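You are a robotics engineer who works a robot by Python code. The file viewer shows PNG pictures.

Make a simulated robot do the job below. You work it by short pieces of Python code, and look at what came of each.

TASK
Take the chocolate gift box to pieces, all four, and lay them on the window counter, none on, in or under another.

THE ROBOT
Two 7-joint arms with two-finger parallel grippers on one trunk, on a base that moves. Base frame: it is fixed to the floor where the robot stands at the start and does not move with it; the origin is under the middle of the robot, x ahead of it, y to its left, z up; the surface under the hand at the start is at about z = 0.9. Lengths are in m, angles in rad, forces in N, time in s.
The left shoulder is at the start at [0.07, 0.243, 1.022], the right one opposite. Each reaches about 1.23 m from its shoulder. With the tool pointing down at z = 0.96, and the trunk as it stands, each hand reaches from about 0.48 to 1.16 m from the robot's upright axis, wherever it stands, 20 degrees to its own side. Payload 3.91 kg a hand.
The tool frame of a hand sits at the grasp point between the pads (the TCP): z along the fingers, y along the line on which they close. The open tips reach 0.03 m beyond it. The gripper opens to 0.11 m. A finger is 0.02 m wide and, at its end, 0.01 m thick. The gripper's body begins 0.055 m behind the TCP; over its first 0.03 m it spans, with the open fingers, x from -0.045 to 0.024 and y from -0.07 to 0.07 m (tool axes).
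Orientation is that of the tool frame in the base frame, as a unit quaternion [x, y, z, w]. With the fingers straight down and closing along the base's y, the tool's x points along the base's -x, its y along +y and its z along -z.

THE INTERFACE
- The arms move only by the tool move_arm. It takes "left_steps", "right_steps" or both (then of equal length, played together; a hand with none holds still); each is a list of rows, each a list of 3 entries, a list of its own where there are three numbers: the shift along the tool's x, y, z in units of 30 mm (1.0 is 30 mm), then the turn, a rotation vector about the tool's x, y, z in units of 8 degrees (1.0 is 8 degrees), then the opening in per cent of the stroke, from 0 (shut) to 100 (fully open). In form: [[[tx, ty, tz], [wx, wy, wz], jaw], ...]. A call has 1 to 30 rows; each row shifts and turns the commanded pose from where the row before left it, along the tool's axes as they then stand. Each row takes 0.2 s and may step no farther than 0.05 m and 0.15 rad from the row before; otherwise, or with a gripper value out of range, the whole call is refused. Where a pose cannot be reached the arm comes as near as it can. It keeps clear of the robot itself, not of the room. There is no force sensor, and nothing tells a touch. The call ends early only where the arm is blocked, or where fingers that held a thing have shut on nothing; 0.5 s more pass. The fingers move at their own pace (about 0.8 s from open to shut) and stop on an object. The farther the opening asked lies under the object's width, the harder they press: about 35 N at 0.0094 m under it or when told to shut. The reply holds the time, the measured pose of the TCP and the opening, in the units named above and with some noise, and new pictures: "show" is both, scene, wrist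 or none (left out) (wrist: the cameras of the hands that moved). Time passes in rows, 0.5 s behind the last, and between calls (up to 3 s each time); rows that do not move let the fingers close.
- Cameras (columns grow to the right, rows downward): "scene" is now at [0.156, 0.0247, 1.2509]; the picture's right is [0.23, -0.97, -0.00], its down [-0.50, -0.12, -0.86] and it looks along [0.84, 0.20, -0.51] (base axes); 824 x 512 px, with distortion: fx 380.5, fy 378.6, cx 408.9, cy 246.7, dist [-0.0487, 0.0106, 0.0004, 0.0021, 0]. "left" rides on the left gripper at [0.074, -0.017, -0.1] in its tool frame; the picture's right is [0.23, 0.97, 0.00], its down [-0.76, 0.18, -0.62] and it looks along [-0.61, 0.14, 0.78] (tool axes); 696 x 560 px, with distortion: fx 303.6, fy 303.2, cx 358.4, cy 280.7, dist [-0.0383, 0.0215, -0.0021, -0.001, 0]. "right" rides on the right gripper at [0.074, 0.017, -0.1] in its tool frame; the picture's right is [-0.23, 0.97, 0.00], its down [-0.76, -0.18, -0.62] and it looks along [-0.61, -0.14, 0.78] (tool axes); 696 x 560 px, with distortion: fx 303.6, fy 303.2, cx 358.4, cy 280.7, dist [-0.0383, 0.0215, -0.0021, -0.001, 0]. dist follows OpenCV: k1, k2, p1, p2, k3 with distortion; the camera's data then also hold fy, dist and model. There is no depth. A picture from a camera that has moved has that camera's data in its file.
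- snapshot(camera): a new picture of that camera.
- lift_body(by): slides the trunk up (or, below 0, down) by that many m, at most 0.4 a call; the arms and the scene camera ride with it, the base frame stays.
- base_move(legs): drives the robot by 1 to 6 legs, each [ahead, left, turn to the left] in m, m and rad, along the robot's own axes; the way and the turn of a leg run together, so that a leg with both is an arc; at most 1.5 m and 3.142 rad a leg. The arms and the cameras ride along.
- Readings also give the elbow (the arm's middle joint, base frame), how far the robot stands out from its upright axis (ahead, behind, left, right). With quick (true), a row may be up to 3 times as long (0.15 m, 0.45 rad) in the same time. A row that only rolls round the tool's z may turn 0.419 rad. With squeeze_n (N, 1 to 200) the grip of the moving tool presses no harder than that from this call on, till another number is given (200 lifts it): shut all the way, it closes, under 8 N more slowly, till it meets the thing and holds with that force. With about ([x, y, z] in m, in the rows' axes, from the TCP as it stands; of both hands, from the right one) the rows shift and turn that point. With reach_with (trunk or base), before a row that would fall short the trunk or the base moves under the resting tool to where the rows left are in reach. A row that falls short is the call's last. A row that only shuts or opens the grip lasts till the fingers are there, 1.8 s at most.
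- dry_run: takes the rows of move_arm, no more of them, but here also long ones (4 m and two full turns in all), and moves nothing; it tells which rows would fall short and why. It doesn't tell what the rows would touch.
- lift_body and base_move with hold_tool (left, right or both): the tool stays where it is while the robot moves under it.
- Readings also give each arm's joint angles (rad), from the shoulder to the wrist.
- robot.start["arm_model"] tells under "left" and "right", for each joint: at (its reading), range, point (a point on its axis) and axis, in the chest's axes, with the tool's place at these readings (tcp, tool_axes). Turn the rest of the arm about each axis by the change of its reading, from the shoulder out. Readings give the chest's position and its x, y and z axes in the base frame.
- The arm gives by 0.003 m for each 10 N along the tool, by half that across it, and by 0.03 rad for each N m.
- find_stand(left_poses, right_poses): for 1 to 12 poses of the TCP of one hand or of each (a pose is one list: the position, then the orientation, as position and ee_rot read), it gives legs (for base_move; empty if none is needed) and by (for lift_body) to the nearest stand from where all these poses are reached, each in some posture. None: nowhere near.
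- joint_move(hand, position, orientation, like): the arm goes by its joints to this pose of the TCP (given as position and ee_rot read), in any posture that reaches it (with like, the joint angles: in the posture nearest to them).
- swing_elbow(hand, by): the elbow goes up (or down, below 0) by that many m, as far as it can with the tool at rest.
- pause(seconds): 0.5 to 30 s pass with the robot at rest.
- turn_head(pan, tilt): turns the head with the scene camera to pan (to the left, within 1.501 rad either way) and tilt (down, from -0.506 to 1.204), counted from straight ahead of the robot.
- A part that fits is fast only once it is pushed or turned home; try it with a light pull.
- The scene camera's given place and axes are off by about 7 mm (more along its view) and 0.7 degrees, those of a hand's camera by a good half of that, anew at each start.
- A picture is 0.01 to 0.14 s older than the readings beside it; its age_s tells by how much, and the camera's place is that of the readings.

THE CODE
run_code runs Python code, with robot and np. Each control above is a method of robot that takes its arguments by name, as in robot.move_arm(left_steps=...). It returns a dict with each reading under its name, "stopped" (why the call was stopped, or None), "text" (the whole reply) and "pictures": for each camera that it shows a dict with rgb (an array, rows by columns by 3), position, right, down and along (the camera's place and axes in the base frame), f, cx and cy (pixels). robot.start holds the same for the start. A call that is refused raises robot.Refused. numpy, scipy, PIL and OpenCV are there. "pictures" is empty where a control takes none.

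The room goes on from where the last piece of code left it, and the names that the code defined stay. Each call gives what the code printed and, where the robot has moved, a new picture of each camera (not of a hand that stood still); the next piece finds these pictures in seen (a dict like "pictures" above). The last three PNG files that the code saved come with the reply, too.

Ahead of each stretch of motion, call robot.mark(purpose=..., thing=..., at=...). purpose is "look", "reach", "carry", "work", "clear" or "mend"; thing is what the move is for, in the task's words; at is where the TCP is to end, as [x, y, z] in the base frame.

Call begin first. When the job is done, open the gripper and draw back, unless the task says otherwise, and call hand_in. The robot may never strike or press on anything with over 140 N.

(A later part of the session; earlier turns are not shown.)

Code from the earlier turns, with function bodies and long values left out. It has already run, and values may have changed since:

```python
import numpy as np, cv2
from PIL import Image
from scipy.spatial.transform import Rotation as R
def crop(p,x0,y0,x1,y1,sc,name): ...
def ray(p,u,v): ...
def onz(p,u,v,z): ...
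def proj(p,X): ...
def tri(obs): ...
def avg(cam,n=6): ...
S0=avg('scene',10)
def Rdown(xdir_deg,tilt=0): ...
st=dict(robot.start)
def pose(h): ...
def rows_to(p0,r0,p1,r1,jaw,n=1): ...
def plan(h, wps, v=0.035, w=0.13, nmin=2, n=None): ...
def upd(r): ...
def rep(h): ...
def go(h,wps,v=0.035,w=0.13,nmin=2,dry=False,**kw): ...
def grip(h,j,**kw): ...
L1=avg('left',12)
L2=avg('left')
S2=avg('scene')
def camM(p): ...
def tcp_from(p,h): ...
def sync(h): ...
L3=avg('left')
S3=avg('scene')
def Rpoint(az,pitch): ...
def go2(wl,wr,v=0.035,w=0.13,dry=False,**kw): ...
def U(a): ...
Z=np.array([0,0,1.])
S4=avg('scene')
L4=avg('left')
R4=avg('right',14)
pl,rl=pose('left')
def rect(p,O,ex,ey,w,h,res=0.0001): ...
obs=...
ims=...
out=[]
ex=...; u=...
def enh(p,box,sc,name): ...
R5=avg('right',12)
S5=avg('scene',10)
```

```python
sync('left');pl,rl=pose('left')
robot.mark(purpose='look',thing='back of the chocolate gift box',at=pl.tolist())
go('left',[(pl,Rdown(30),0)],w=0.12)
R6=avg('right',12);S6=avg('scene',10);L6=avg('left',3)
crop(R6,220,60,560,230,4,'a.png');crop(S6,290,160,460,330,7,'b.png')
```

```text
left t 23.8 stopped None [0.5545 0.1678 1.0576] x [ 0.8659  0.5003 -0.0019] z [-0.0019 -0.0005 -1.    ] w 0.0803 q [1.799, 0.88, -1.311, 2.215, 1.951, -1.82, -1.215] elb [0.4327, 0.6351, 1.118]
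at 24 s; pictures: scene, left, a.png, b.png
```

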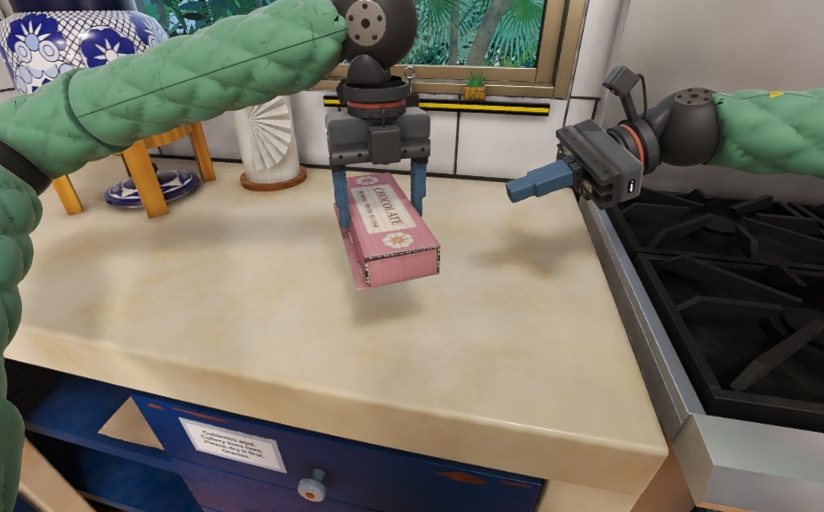

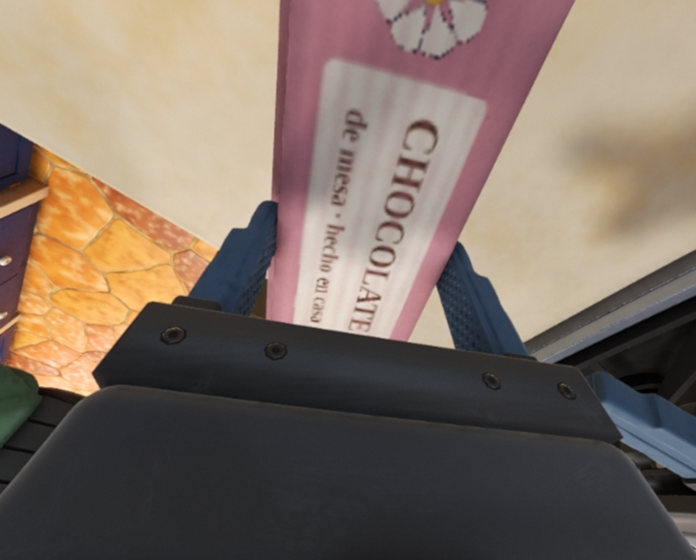

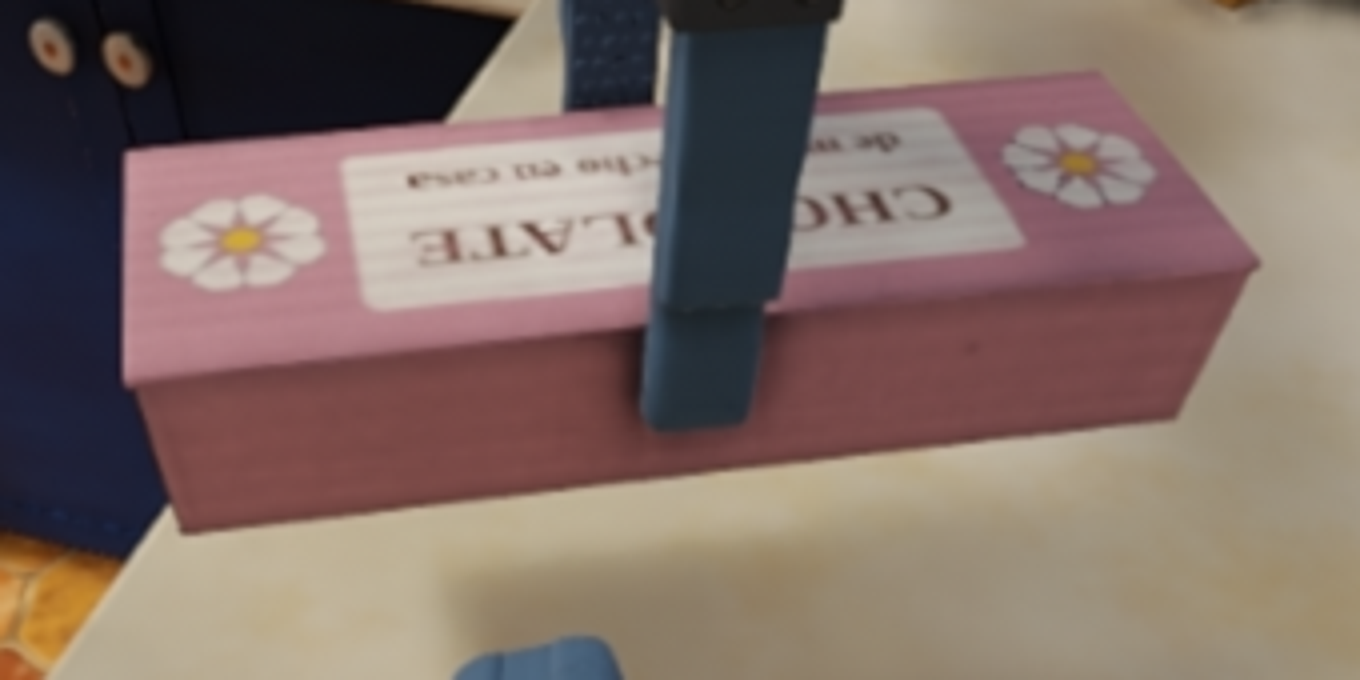

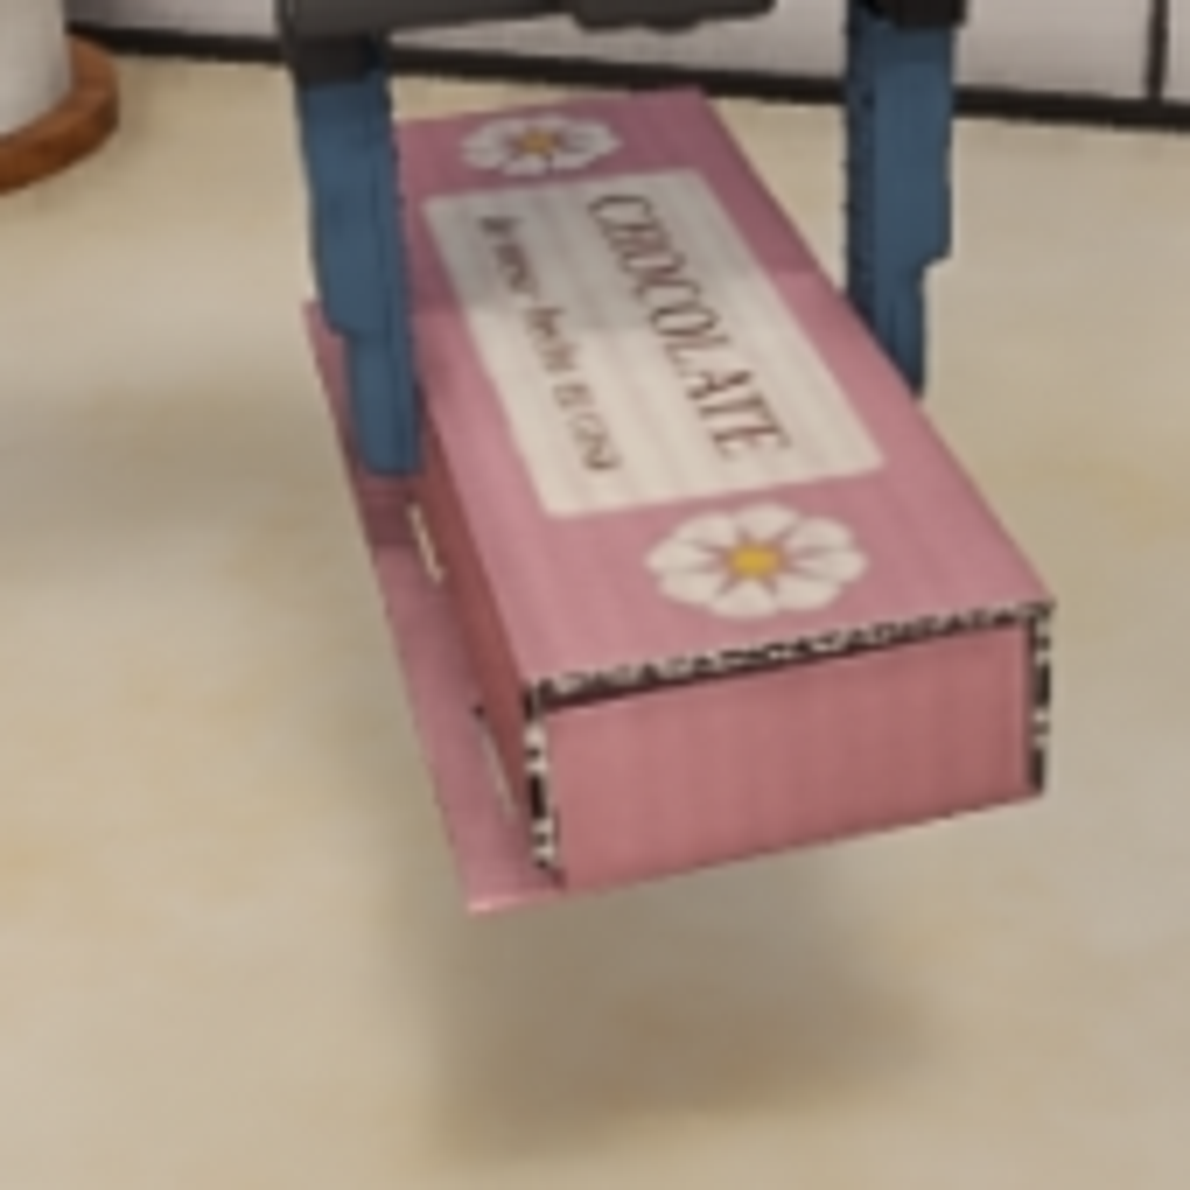

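```python
AM=robot.start['arm_model']
def fk(h,q):
    m=AM[h];Rm=np.eye(3);t=np.zeros(3);pts=[];axs=[]
    for i in range(7):
        p=Rm@np.array(m['point'][i])+t;a=Rm@np.array(m['axis'][i]);a/=np.linalg.norm(a);pts.append(p);axs.append(a)
        Ri=R.from_rotvec(a*(q[i]-m['at'][i])).as_matrix();Rm=Ri@Rm;t=Ri@(t-p)+p
    Cx=np.array(st['chest axes']).T;c=np.array(st['chest position'])
    return Cx@(Rm@np.array(m['tcp'])+t)+c,R.from_matrix(Cx@Rm@np.array(m['tool_axes']).T),np.array(pts)@Cx.T+c,np.array(axs)@Cx.T
def sim(h,rows,q=None,show=True):
    q=np.array(st[h+'_joint angles'] if q is None else q,float);p,r,_,_=fk(h,q);els=[]
    for row in rows:
        p=p+r.apply(np.array(row[0])*0.03);r=r*R.from_rotvec(np.radians(np.array(row[1])*8))
        for k in range(6):
            pp,rr,pts,axs=fk(h,q);J=np.vstack([np.cross(axs,pp-pts).T,axs.T]);e=np.r_[p-pp,(r*rr.inv()).as_rotvec()]
            q=q+J.T@np.linalg.solve(J@J.T+1e-5*np.eye(6),e)
        els.append(fk(h,q)[2][3])
    if show: print(h,'pred q',q,'elbow',els[-1],'min z',min(e[2] for e in els))
    return q
for h in('left','right'): print(fk(h,st[h+'_joint angles'])[0],st[h+'_position'],fk(h,st[h+'_joint angles'])[2][3],st[h+'_elbow'])
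def test(h,q0,q1):
    a=fk(h,q0);b=fk(h,q1);sim(h,rows_to(a[0],a[1],b[0],b[1],0,14),q0);print('   true',q1,b[2][3])
test('right',[1.827,0.656,-1.169,1.902,-1.171,2.011,-1.763],[1.527,0.838,-1.262,2.07,-0.618,0.901,-1.129])
test('left',[1.995,1.03,-1.414,1.789,1.918,-2.014,0.855],[1.892,0.929,-1.466,2.197,1.93,-1.747,-0.154])
test('left',[1.892,0.929,-1.466,2.197,1.93,-1.747,-0.154],[1.824,0.712,-1.539,2.335,1.838,-1.576,0.155])
test('left',[1.911,0.894,-1.442,2.215,1.979,-1.747,-0.099],[1.799,0.88,-1.311,2.215,1.951,-1.82,-1.215])
print(np.array([tcp_from(robot.snapshot(camera='left')['pictures']['left'],'left')[0] for i in range(5)]))
```

```text
[0.5456 0.168  1.0635] [0.5545, 0.1678, 1.0576] [0.4304 0.6358 1.1166] [0.4327, 0.6351, 1.118]
[ 0.587  -0.01    1.0831] [0.5969, -0.0092, 1.0767] [ 0.42   -0.6217  1.1891] [0.4202, -0.6207, 1.1897]
right pred q [ 1.379   0.7951 -1.0793  2.07   -0.7463  0.9756 -1.0153] elbow [ 0.468  -0.6062  0.962 ] min z 0.9620111267763916
   true [1.527, 0.838, -1.262, 2.07, -0.618, 0.901, -1.129] [ 0.4582 -0.6214  1.0157]
left pred q [ 1.7807  0.9175 -1.3362  2.197   1.9041 -1.8157 -0.1286] elbow [0.4177 0.6493 1.106 ] min z 1.1059915758316317
   true [1.892, 0.929, -1.466, 2.197, 1.93, -1.747, -0.154] [0.404  0.6529 1.1383]
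left pred q [ 1.8152  0.7118 -1.5298  2.335   1.8356 -1.5829  0.1569] elbow [0.4904 0.567  1.1295] min z 1.1294513571823535
   true [1.824, 0.712, -1.539, 2.335, 1.838, -1.576, 0.155] [0.4895 0.5671 1.1328]
left pred q [ 1.8042  0.8809 -1.317   2.215   1.9522 -1.8166 -1.2164] elbow [0.4296 0.6361 1.1182] min z 1.1181723975165427
   true [1.799, 0.88, -1.311, 2.215, 1.951, -1.82, -1.215] [0.4304 0.6358 1.1166]
[[0.5538 0.1667 1.058 ]
 [0.5538 0.1667 1.058 ]
 [0.5538 0.1667 1.058 ]
 [0.5538 0.1667 1.058 ]
 [0.5538 0.1667 1.058 ]]
at 24 s; pictures: none, as the robot has not moved
```

```python
az=96;u=U(az);f=U(az+90)
def frame(x,z):
    z=np.array(z)/np.linalg.norm(z);x=np.array(x)-z*np.dot(x,z);x/=np.linalg.norm(x);return R.from_matrix(np.stack([x,np.cross(z,x),z],1))
ph=np.radians(30);zt=-Z*np.cos(ph)+u*np.sin(ph);RP=frame(f,zt)
off=0.03*zt+0.009*(-u*np.cos(ph)-Z*np.sin(ph))
Cb=np.array([0.565,0.17,0.0])
cont=Cb+0.054*f-0.082*u+0.9025*Z
pre=cont-off+0.03*Z+0.006*f
WL=[(Cb+0.975*Z,Rdown(az),0),(Cb+0.9495*Z,Rdown(az),0)]
WR=[(pre+0.05*Z-0.03*u+0.005*f,RP,0),(pre,RP,0)]
go2(WL,WR,v=0.025,dry=True);sim('left',plan('left',WL));sim('right',plan('right',WR));print(pre)
```

```text
14 every row is in reach
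left pred q [ 1.7649  0.9193 -1.5093  2.2745  1.7911 -1.6561 -0.0972] elbow [0.4202 0.6494 1.0943] min z 1.0942720071529908
right pred q [ 2.291   0.5028 -2.0622  2.2664 -0.9796  0.6162 -1.8395] elbow [ 0.4495 -0.4755  1.3314] min z 1.1949887444503984
[0.5147 0.075  0.963 ]
at 24 s; pictures: scene
```

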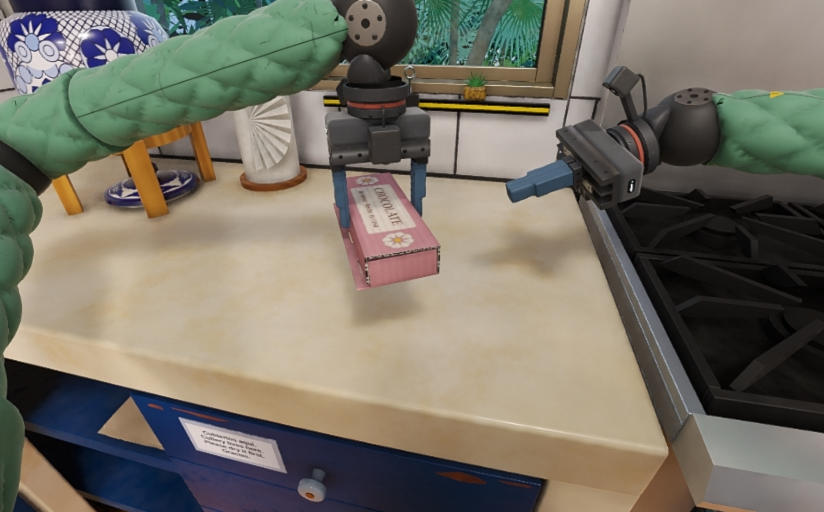

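```python
robot.mark(purpose='carry',thing='chocolate gift box',at=(Cb+0.9495*Z).tolist())
go2(WL,WR,v=0.025)
R7=avg('right',6);S7=avg('scene',6);L7=avg('left',3)
crop(R7,200,100,520,340,4,'a.png');crop(S7,280,220,500,350,6,'b.png')
```

```text
left t 27.8 stopped None [0.5647 0.1721 0.9508] x [-0.1045  0.9945 -0.0057] z [ 0.0003 -0.0057 -1.    ] w 0.0802 q [1.768, 0.918, -1.511, 2.274, 1.796, -1.653, -0.096] elb [0.4206, 0.6503, 1.0957]
right t 27.8 stopped None [0.513  0.0776 0.9623] x [-0.9949 -0.1013 -0.0003] z [-0.0505  0.4986 -0.8654] w 0.0 q [2.292, 0.501, -2.065, 2.267, -0.984, 0.609, -1.833] elb [0.4529, -0.4732, 1.3307]
at 28 s; pictures: scene, right, left, a.png, b.png
```

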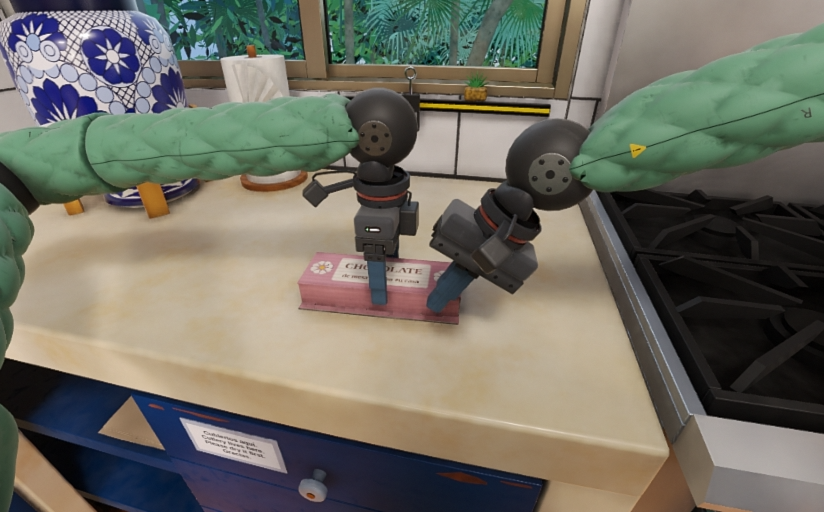

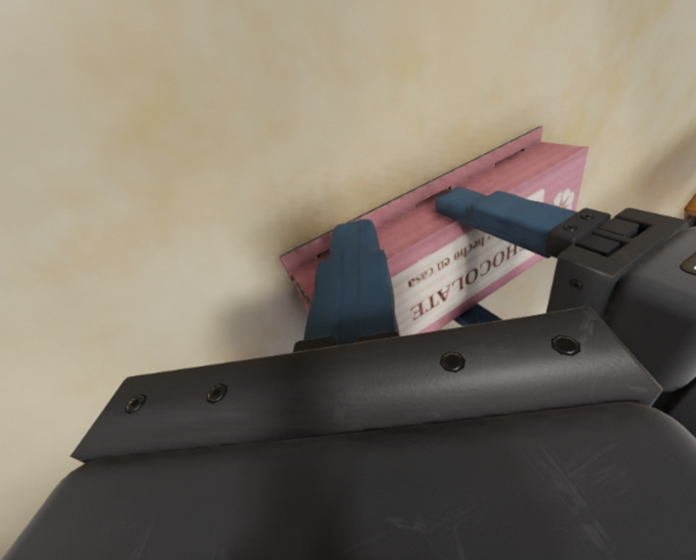

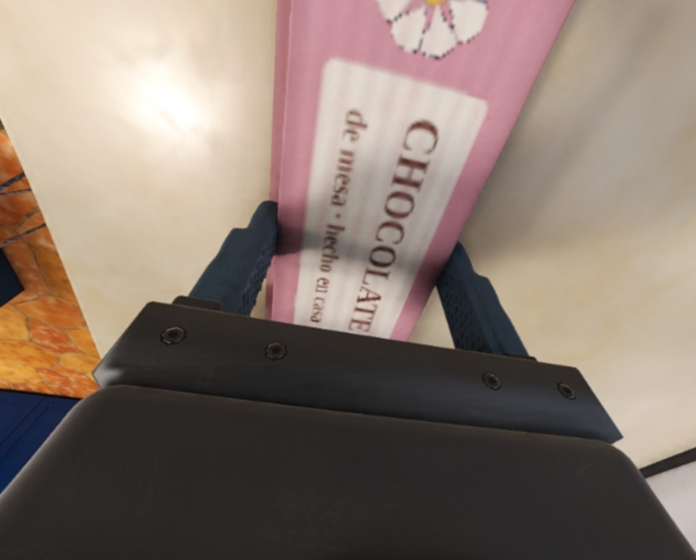

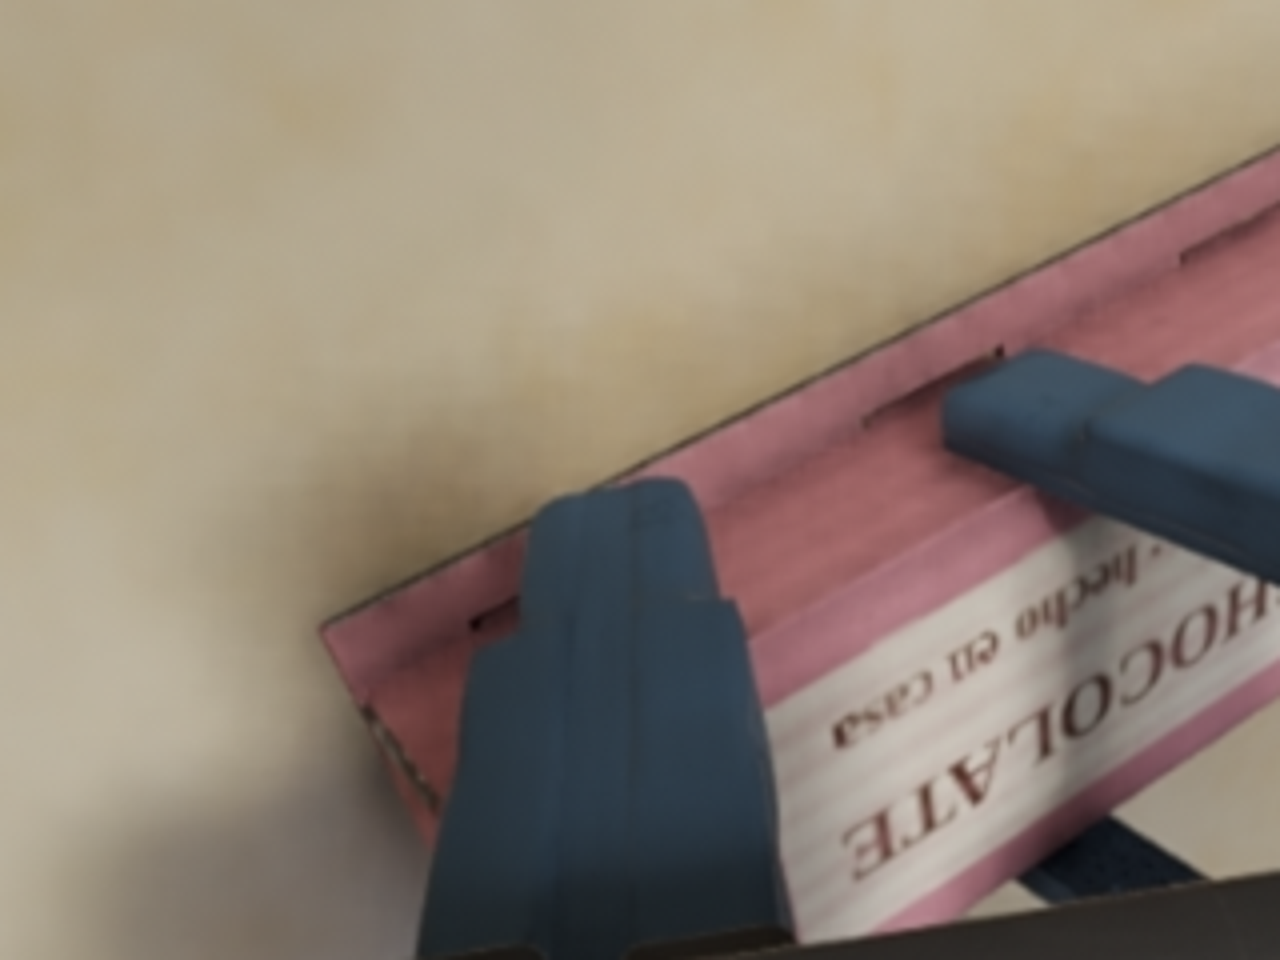

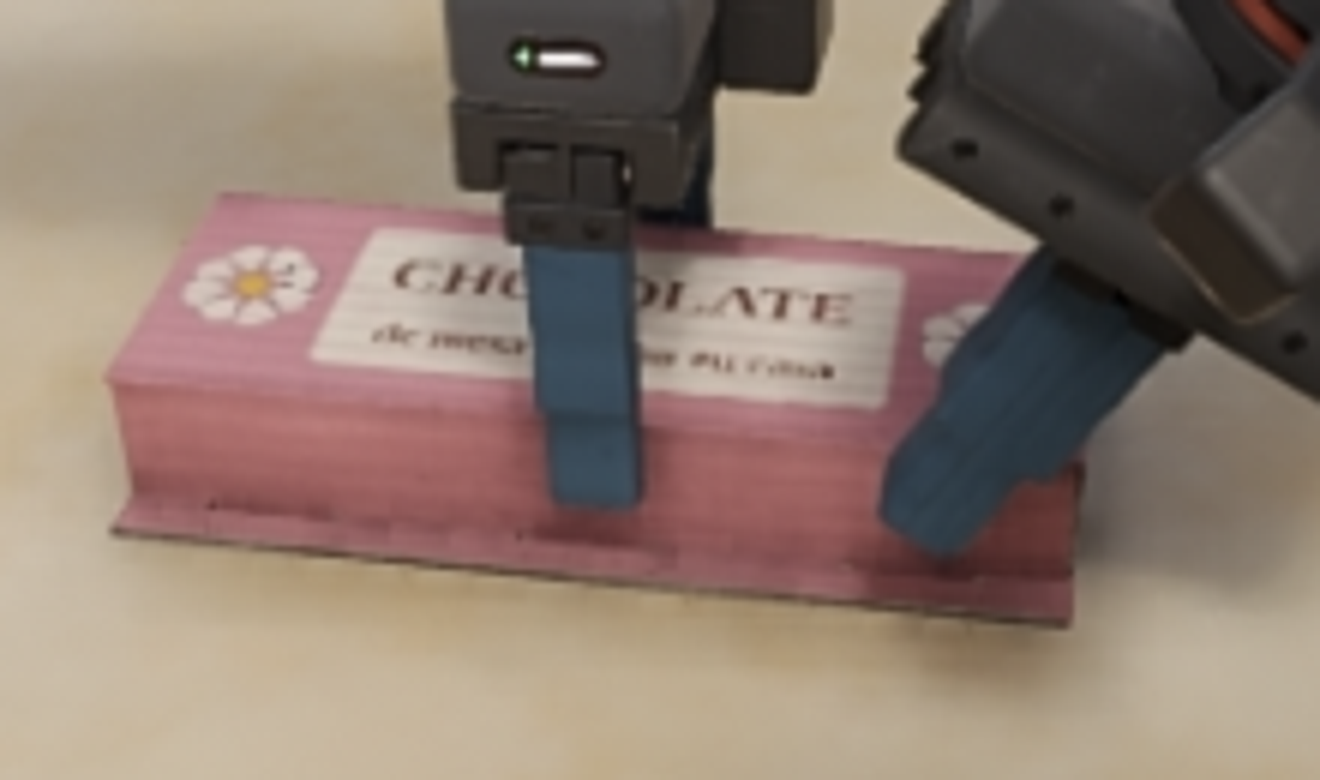

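```python
sync('right');sync('left');pr,rr=pose('right');pl,rl=pose('left');print(pr,pl)
print('tip px',proj(R7,pr+rr.apply([0.01,0,0.03])),'seen',200+607/4,100+486/4)
def bf(X): return np.array([(X-pl)@u,(X-pl)@f,X[2]])
for n,o in {'flR':[(R7,200+320/4-.5,100+630/4-.5),(S7,280+1073/6-.5,220+622/6-.5)],'flL':[(R7,542,126),(S7,280+110/6-.5,220+526/6-.5)],'topL':[(R7,588,147),(S7,280+104/6-.5,220+379/6-.5)]}.items():
    X,e=tri(o);print(n,bf(X),e,bf(onz(*o[0],0.902 if n!='topL' else 0.937)))
print('left tip px',proj(R7,[pl+rl.apply([sx,-0.05,0.03]) for sx in(-.01,.01)]),'seen',200+945/4,100+392/4,200+1030/4,100+350/4)
print('right tip edge',bf(pr+off))
```

```text
[0.5138 0.0755 0.9621] [0.5647 0.1708 0.9497]
tip px [[352.2788 217.0018]] seen 351.75 221.5
flR [-0.1111  0.0503  0.9013] [array([-2.9,  0.5]), array([-1.2, -0.5])] [-0.1096  0.0501  0.902 ]
flL [0.1061 0.0539 0.9047] [array([-0.8, -0.5]), array([-0.1, -0.5])] [0.1111 0.0519 0.902 ]
topL [0.106  0.0431 0.9395] [array([-1.5, -1.1]), array([-0.1, -0.9])] [0.1131 0.0397 0.937 ]
left tip px [[436.7562 195.5867]
 [460.9786 183.2132]] seen 436.25 198.0 457.5 187.5
right tip edge [-0.0822  0.0605  0.9316]
at 28 s; pictures: none, as the robot has not moved
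```

```python
cont=np.array([pl[0],pl[1],0])+0.0528*f-0.082*u+0.8985*Z
robot.mark(purpose='reach',thing='ledge of the chocolate gift box base',at=(cont-off).tolist())
go('right',[(cont-off+0.012*Z,RP,0),(cont-off,RP,0)],v=0.01)
R8=avg('right',6);S8=avg('scene',6);sync('right');print(bf(pose('right')[0]+off))
crop(R8,200,100,520,340,4,'a.png');crop(S8,280,220,500,350,6,'b.png')
```

```text
right t 29.3 stopped None [0.5218 0.0773 0.9314] x [-0.994  -0.1094 -0.0007] z [-0.0546  0.5015 -0.8634] w 0.0 q [2.265, 0.482, -2.108, 2.264, -1.025, 0.562, -1.841] elb [0.462, -0.4654, 1.3213]
[-0.0822  0.0519  0.9022]
at 29 s; pictures: scene, right, a.png, b.png
```

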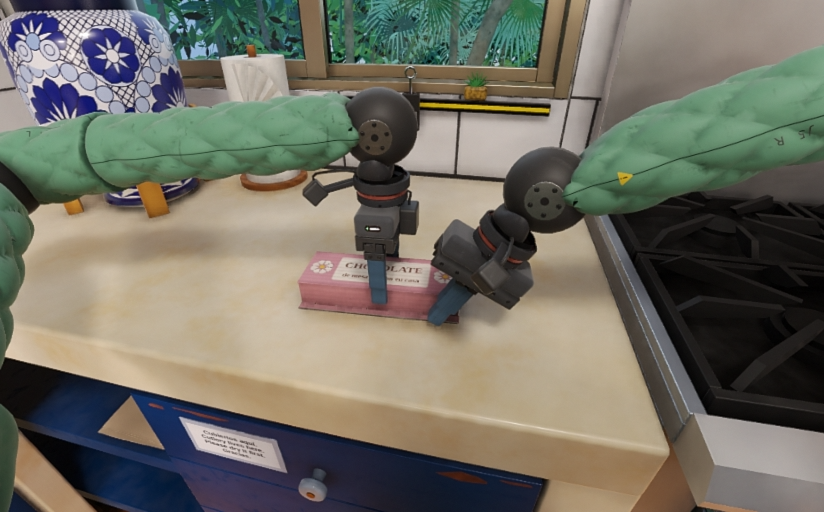

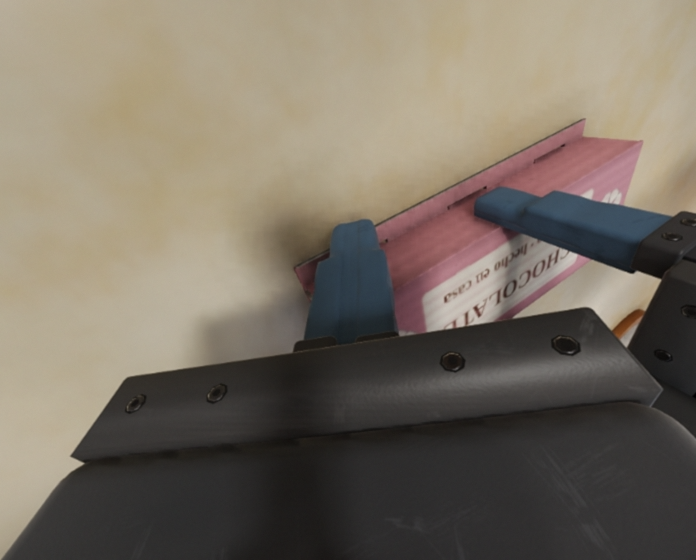

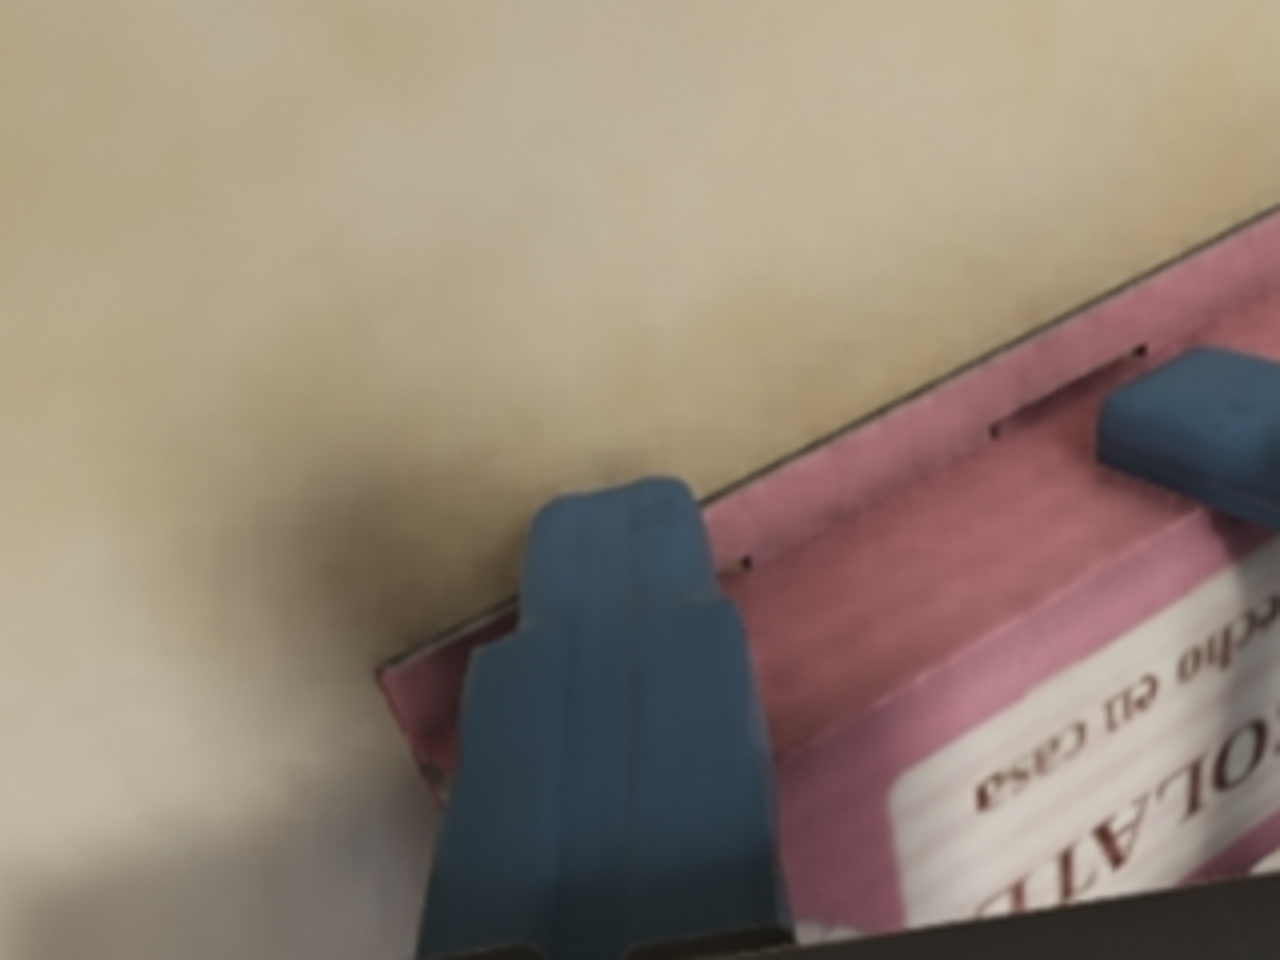

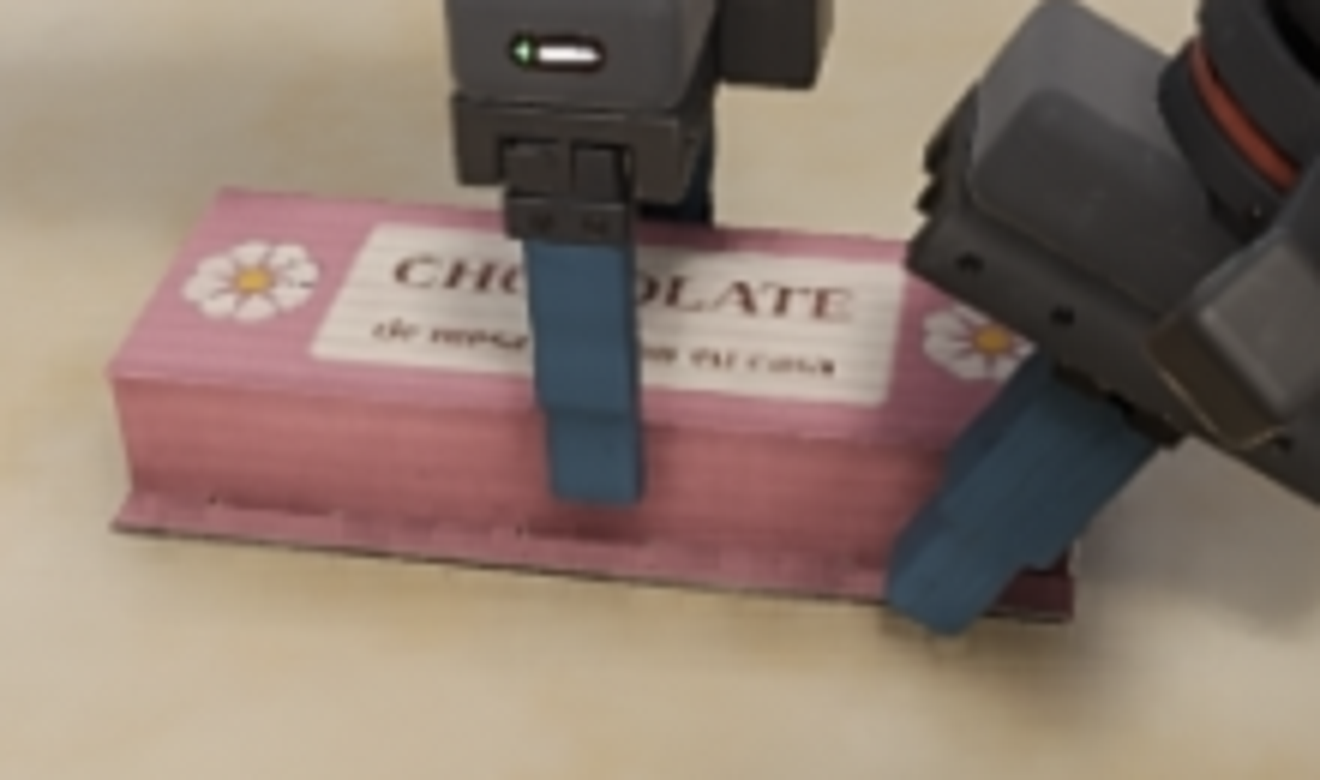

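```python
sync('left');pl,rl=pose('left')
H=np.array([pl[0],pl[1],0.902])-0.037*f
def arc(h,Hp,ax,deg,n,jaw=0):
    p,r=pose(h);rows=[];dR=R.from_rotvec(ax*np.radians(deg)/n)
    for i in range(n):
        p2=Hp+dR.apply(p-Hp);r2=dR*r
        rows.append([(r.inv().apply(p2-p)/0.03).tolist(),(np.degrees((r.inv()*r2).as_rotvec())/8).tolist(),jaw]);p,r=p2,r2
    return rows,p
rows,pe=arc('left',H,u,65,15);sim('left',rows);print(robot.dry_run(left_steps=rows)['text'])
rows,pe=arc('left',H,u,14,5)
robot.mark(purpose='work',thing='cover of the chocolate gift box',at=pe.tolist())
upd(robot.move_arm(left_steps=rows));rep('left');rep('right');print(pe)
R9=avg('right',6);S9=avg('scene',6);L9=avg('left',3)
crop(R9,270,90,690,340,3.2,'a.png');crop(S9,280,220,500,350,6,'b.png')
```

```text
left pred q [ 1.6084  0.7644 -1.5769  1.7526  2.6841 -2.0035 -0.2067] elbow [0.4871 0.5894 1.0376] min z 1.0375757861397674
every row is in reach
left t 30.8 stopped None [0.5761 0.1701 0.9574] x [-0.096   0.9954 -0.0061] z [-0.2238 -0.0276 -0.9742] w 0.0815 q [1.747, 0.887, -1.511, 2.155, 1.993, -1.707, -0.166] elb [0.437, 0.6395, 1.0921]
right t 30.8 stopped None [0.5245 0.0774 0.9334] x [-0.9946 -0.1035 -0.0077] z [-0.0462  0.5076 -0.8604] w 0.0 q [2.265, 0.482, -2.112, 2.262, -1.031, 0.555, -1.84] elb [0.46, -0.4656, 1.3245]
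[0.5772 0.1719 0.9573]
at 31 s; pictures: scene, left, a.png, b.png
```

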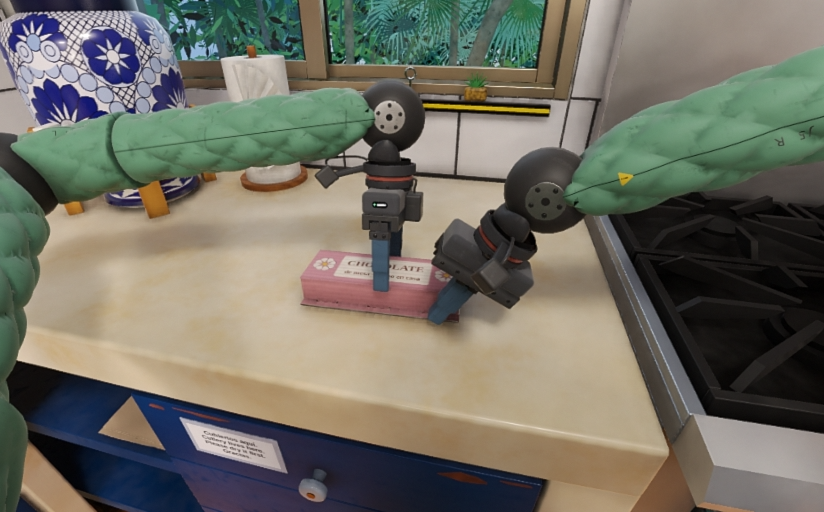

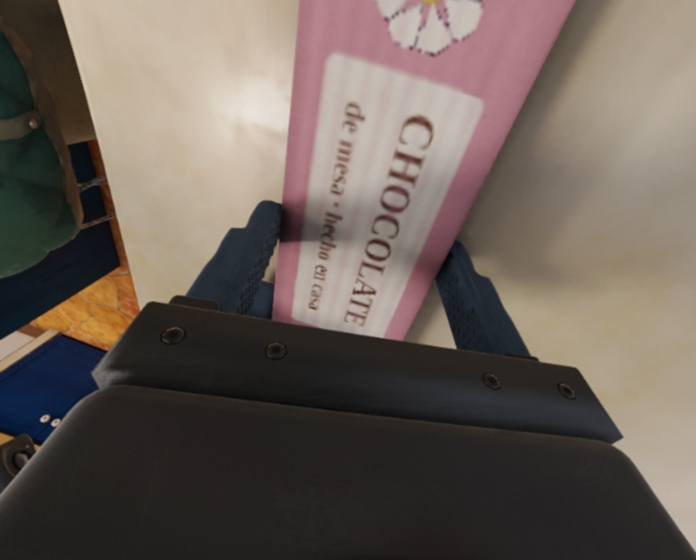

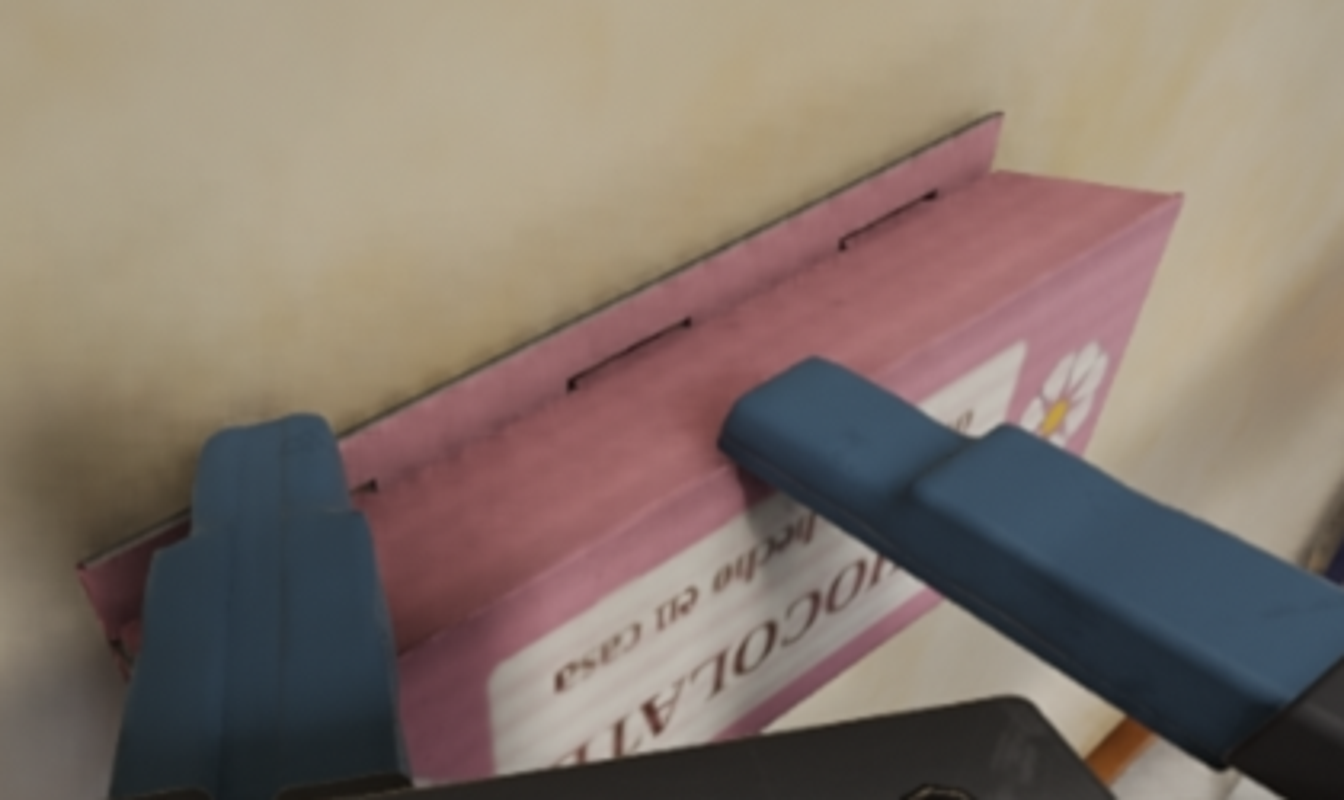

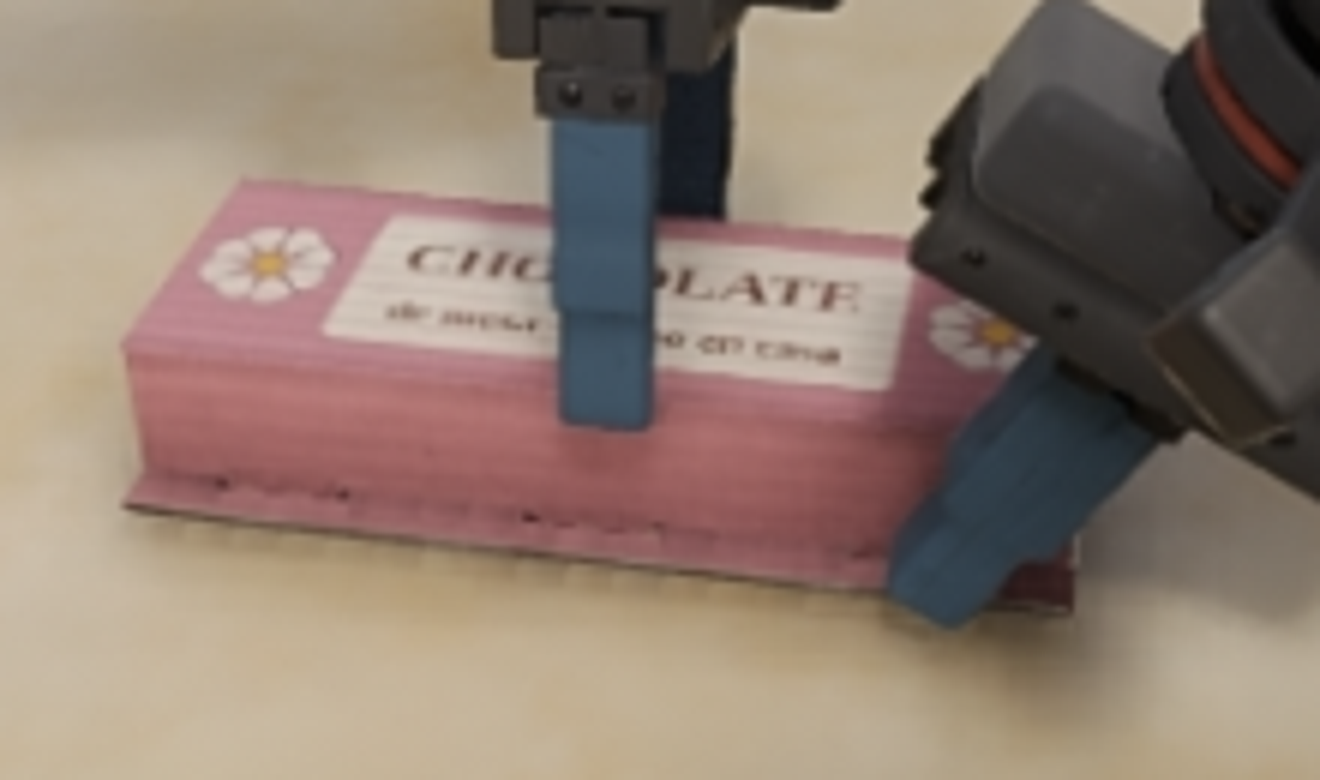

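```python
pl0=pl.copy()
G=np.array([pl0[0],pl0[1],0.9605])-0.001*f
robot.mark(purpose='mend',thing='cover of the chocolate gift box',at=G.tolist())
grip('left',82)
go('left',[(G,Rdown(95.5),82)],v=0.01,w=0.08)
R10=avg('right',8);S10=avg('scene',6);L10=avg('left',3)
crop(R10,270,90,690,340,3.2,'a.png');crop(S10,280,220,500,350,6,'b.png')
p,r=tcp_from(L10,'left');print(p)
```

```text
left t 31.6 stopped None [0.5784 0.1708 0.9569] x [-0.103   0.9947 -0.0046] z [-0.2375 -0.0291 -0.971 ] w 0.0908 q [1.747, 0.887, -1.511, 2.149, 2.004, -1.712, -0.166] elb [0.4377, 0.6392, 1.0907]
left t 33.0 stopped None [0.5657 0.1712 0.9602] x [-0.103   0.9947  0.0016] z [-0.0043  0.0012 -1.    ] w 0.0907 q [1.777, 0.913, -1.499, 2.265, 1.813, -1.67, -0.099] elb [0.4217, 0.649, 1.0967]
[0.565  0.1701 0.9609]
at 33 s; pictures: scene, left, a.png, b.png
```

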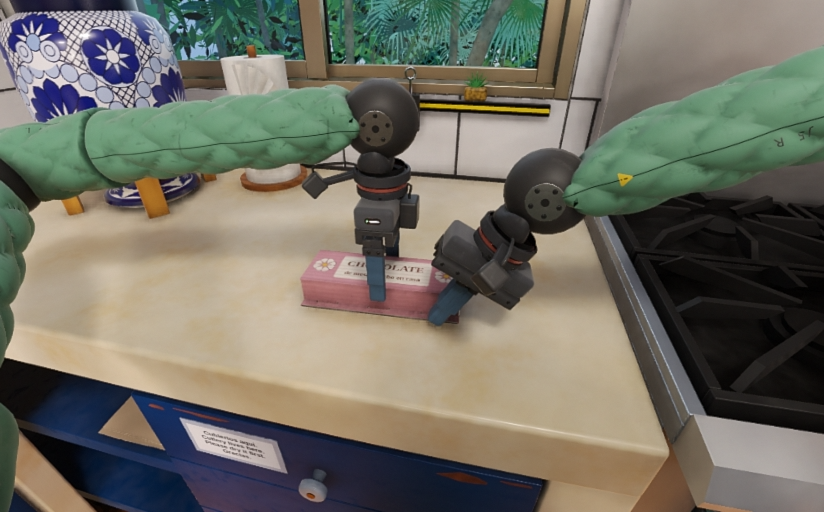

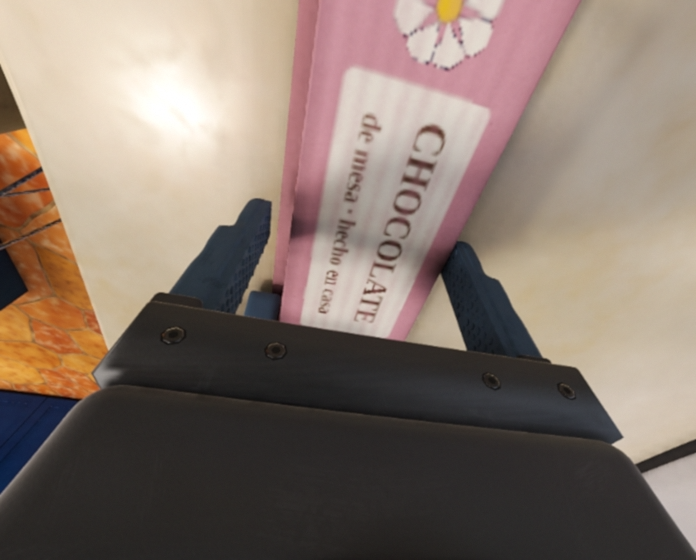

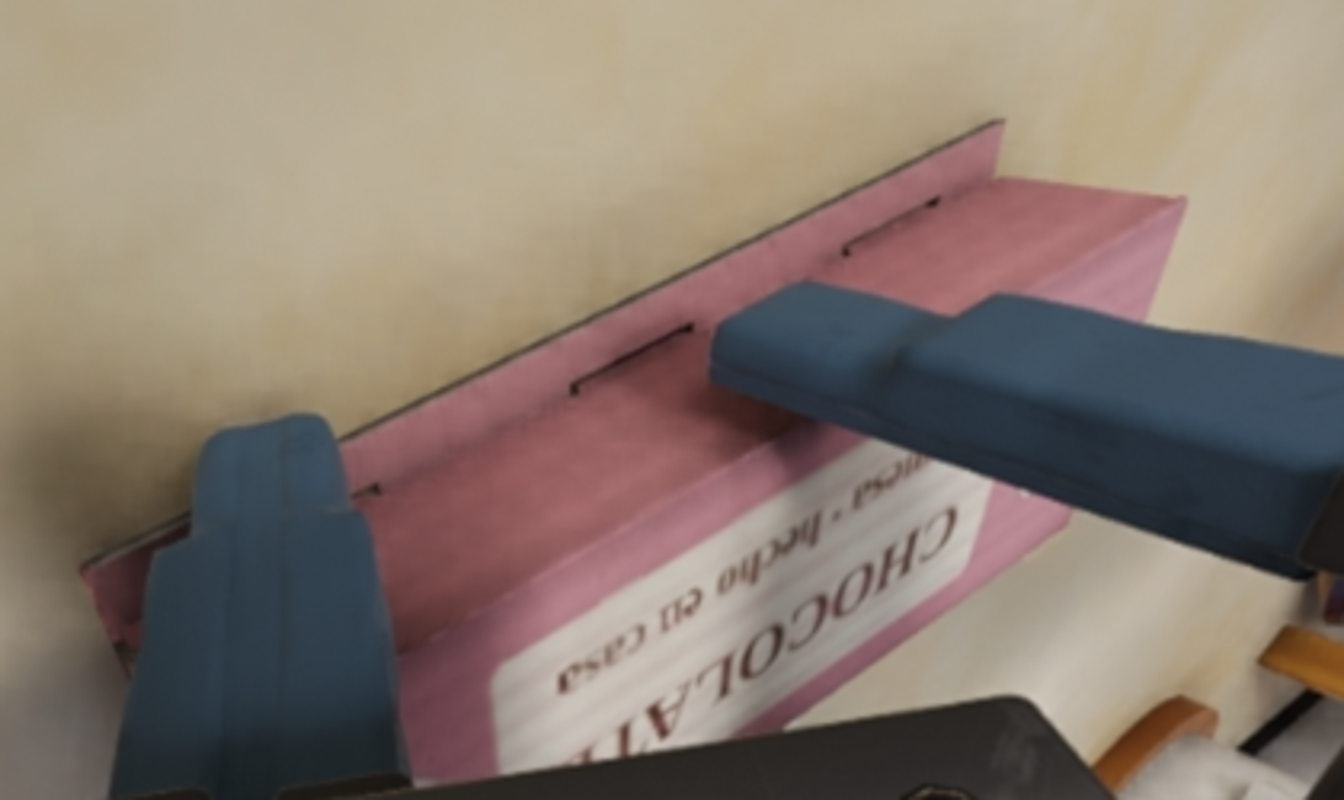

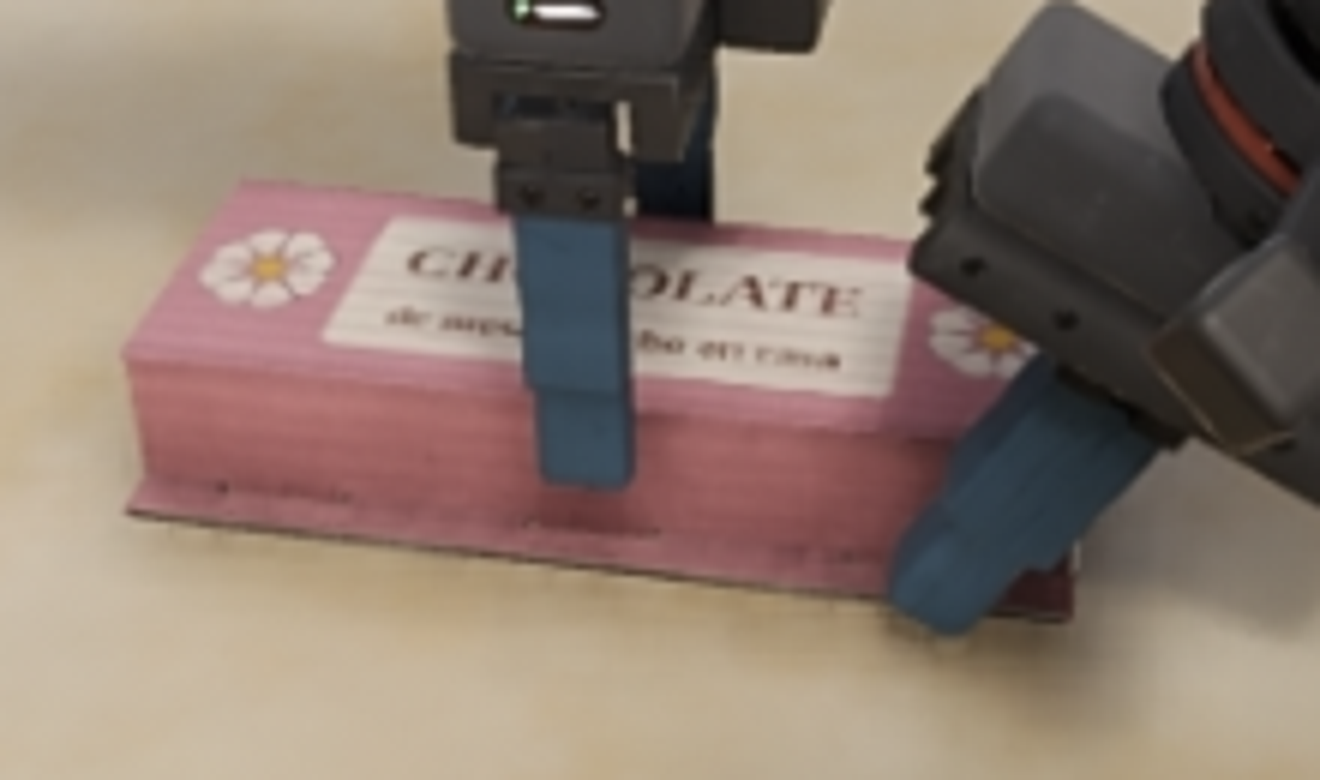

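```python
from scipy.optimize import least_squares
from scipy.ndimage import map_coordinates,gaussian_filter
def gray(p,s=1.0):
    a=p['rgb'].astype(float);return gaussian_filter(a[...,1]/(a[...,0]+5),s)
p7,r7=tcp_from(L7,'left')
gx,gy=np.meshgrid(np.linspace(-0.04,0.07,140),np.linspace(-0.034,0.034,80))
M=np.stack([gx.ravel(),gy.ravel(),np.zeros(gx.size)],1)
T0=p7+r7.apply([0,0,0.013])
uv=proj(L7,T0+r7.apply(M))
def toppose(p,T,Rr,mask=None):
    x=np.zeros(6)
    for s in (5,2.5,1):
        ref=map_coordinates(gray(L7,s),uv[:,::-1].T,order=1);ref=(ref-ref.mean())/ref.std();g=gray(p,s)
        def res(x):
            w=proj(p,T+x[:3]+(R.from_rotvec(x[3:])*Rr).apply(M));v=map_coordinates(g,w[:,::-1].T,order=1,mode='nearest');return (v-v.mean())/v.std()-ref
        o=least_squares(res,x,x_scale=[.001]*3+[.02]*3,diff_step=None,jac='3-point');x=o.x
    return T+x[:3],R.from_rotvec(x[3:])*Rr,o.cost/len(M)
T10,Q10,c=toppose(L10,T0-0.003*f,r7);print(T0,r7.as_matrix().T);print(T10,Q10.as_matrix().T,c)
p,r=tcp_from(L10,'left');print('in tool',r.inv().apply(T10-p),np.degrees((r.inv()*Q10).as_rotvec()))
T9,Q9,c=toppose(L9,T10,Q10);print(T9,Q9.as_matrix().T,c)
```

```text
[0.5647 0.1707 0.9367] [[-0.1042  0.9945 -0.0043]
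 [ 0.9946  0.1042  0.0003]
 [ 0.0008 -0.0042 -1.    ]]
[0.5698 0.1688 0.9382] [[-0.0758  0.9971 -0.0091]
 [ 0.997   0.0757 -0.0172]
 [-0.0164 -0.0104 -0.9998]] 0.0044583627178229664
in tool [-0.0018  0.0046  0.0227] [ 0.8903 -0.6292  1.4841]
[0.5711 0.1687 0.9379] [[-0.0833  0.9965 -0.0066]
 [ 0.9955  0.083  -0.0465]
 [-0.0458 -0.0104 -0.9989]] 0.006484233539427737
at 33 s; pictures: none, as the robot has not moved
```

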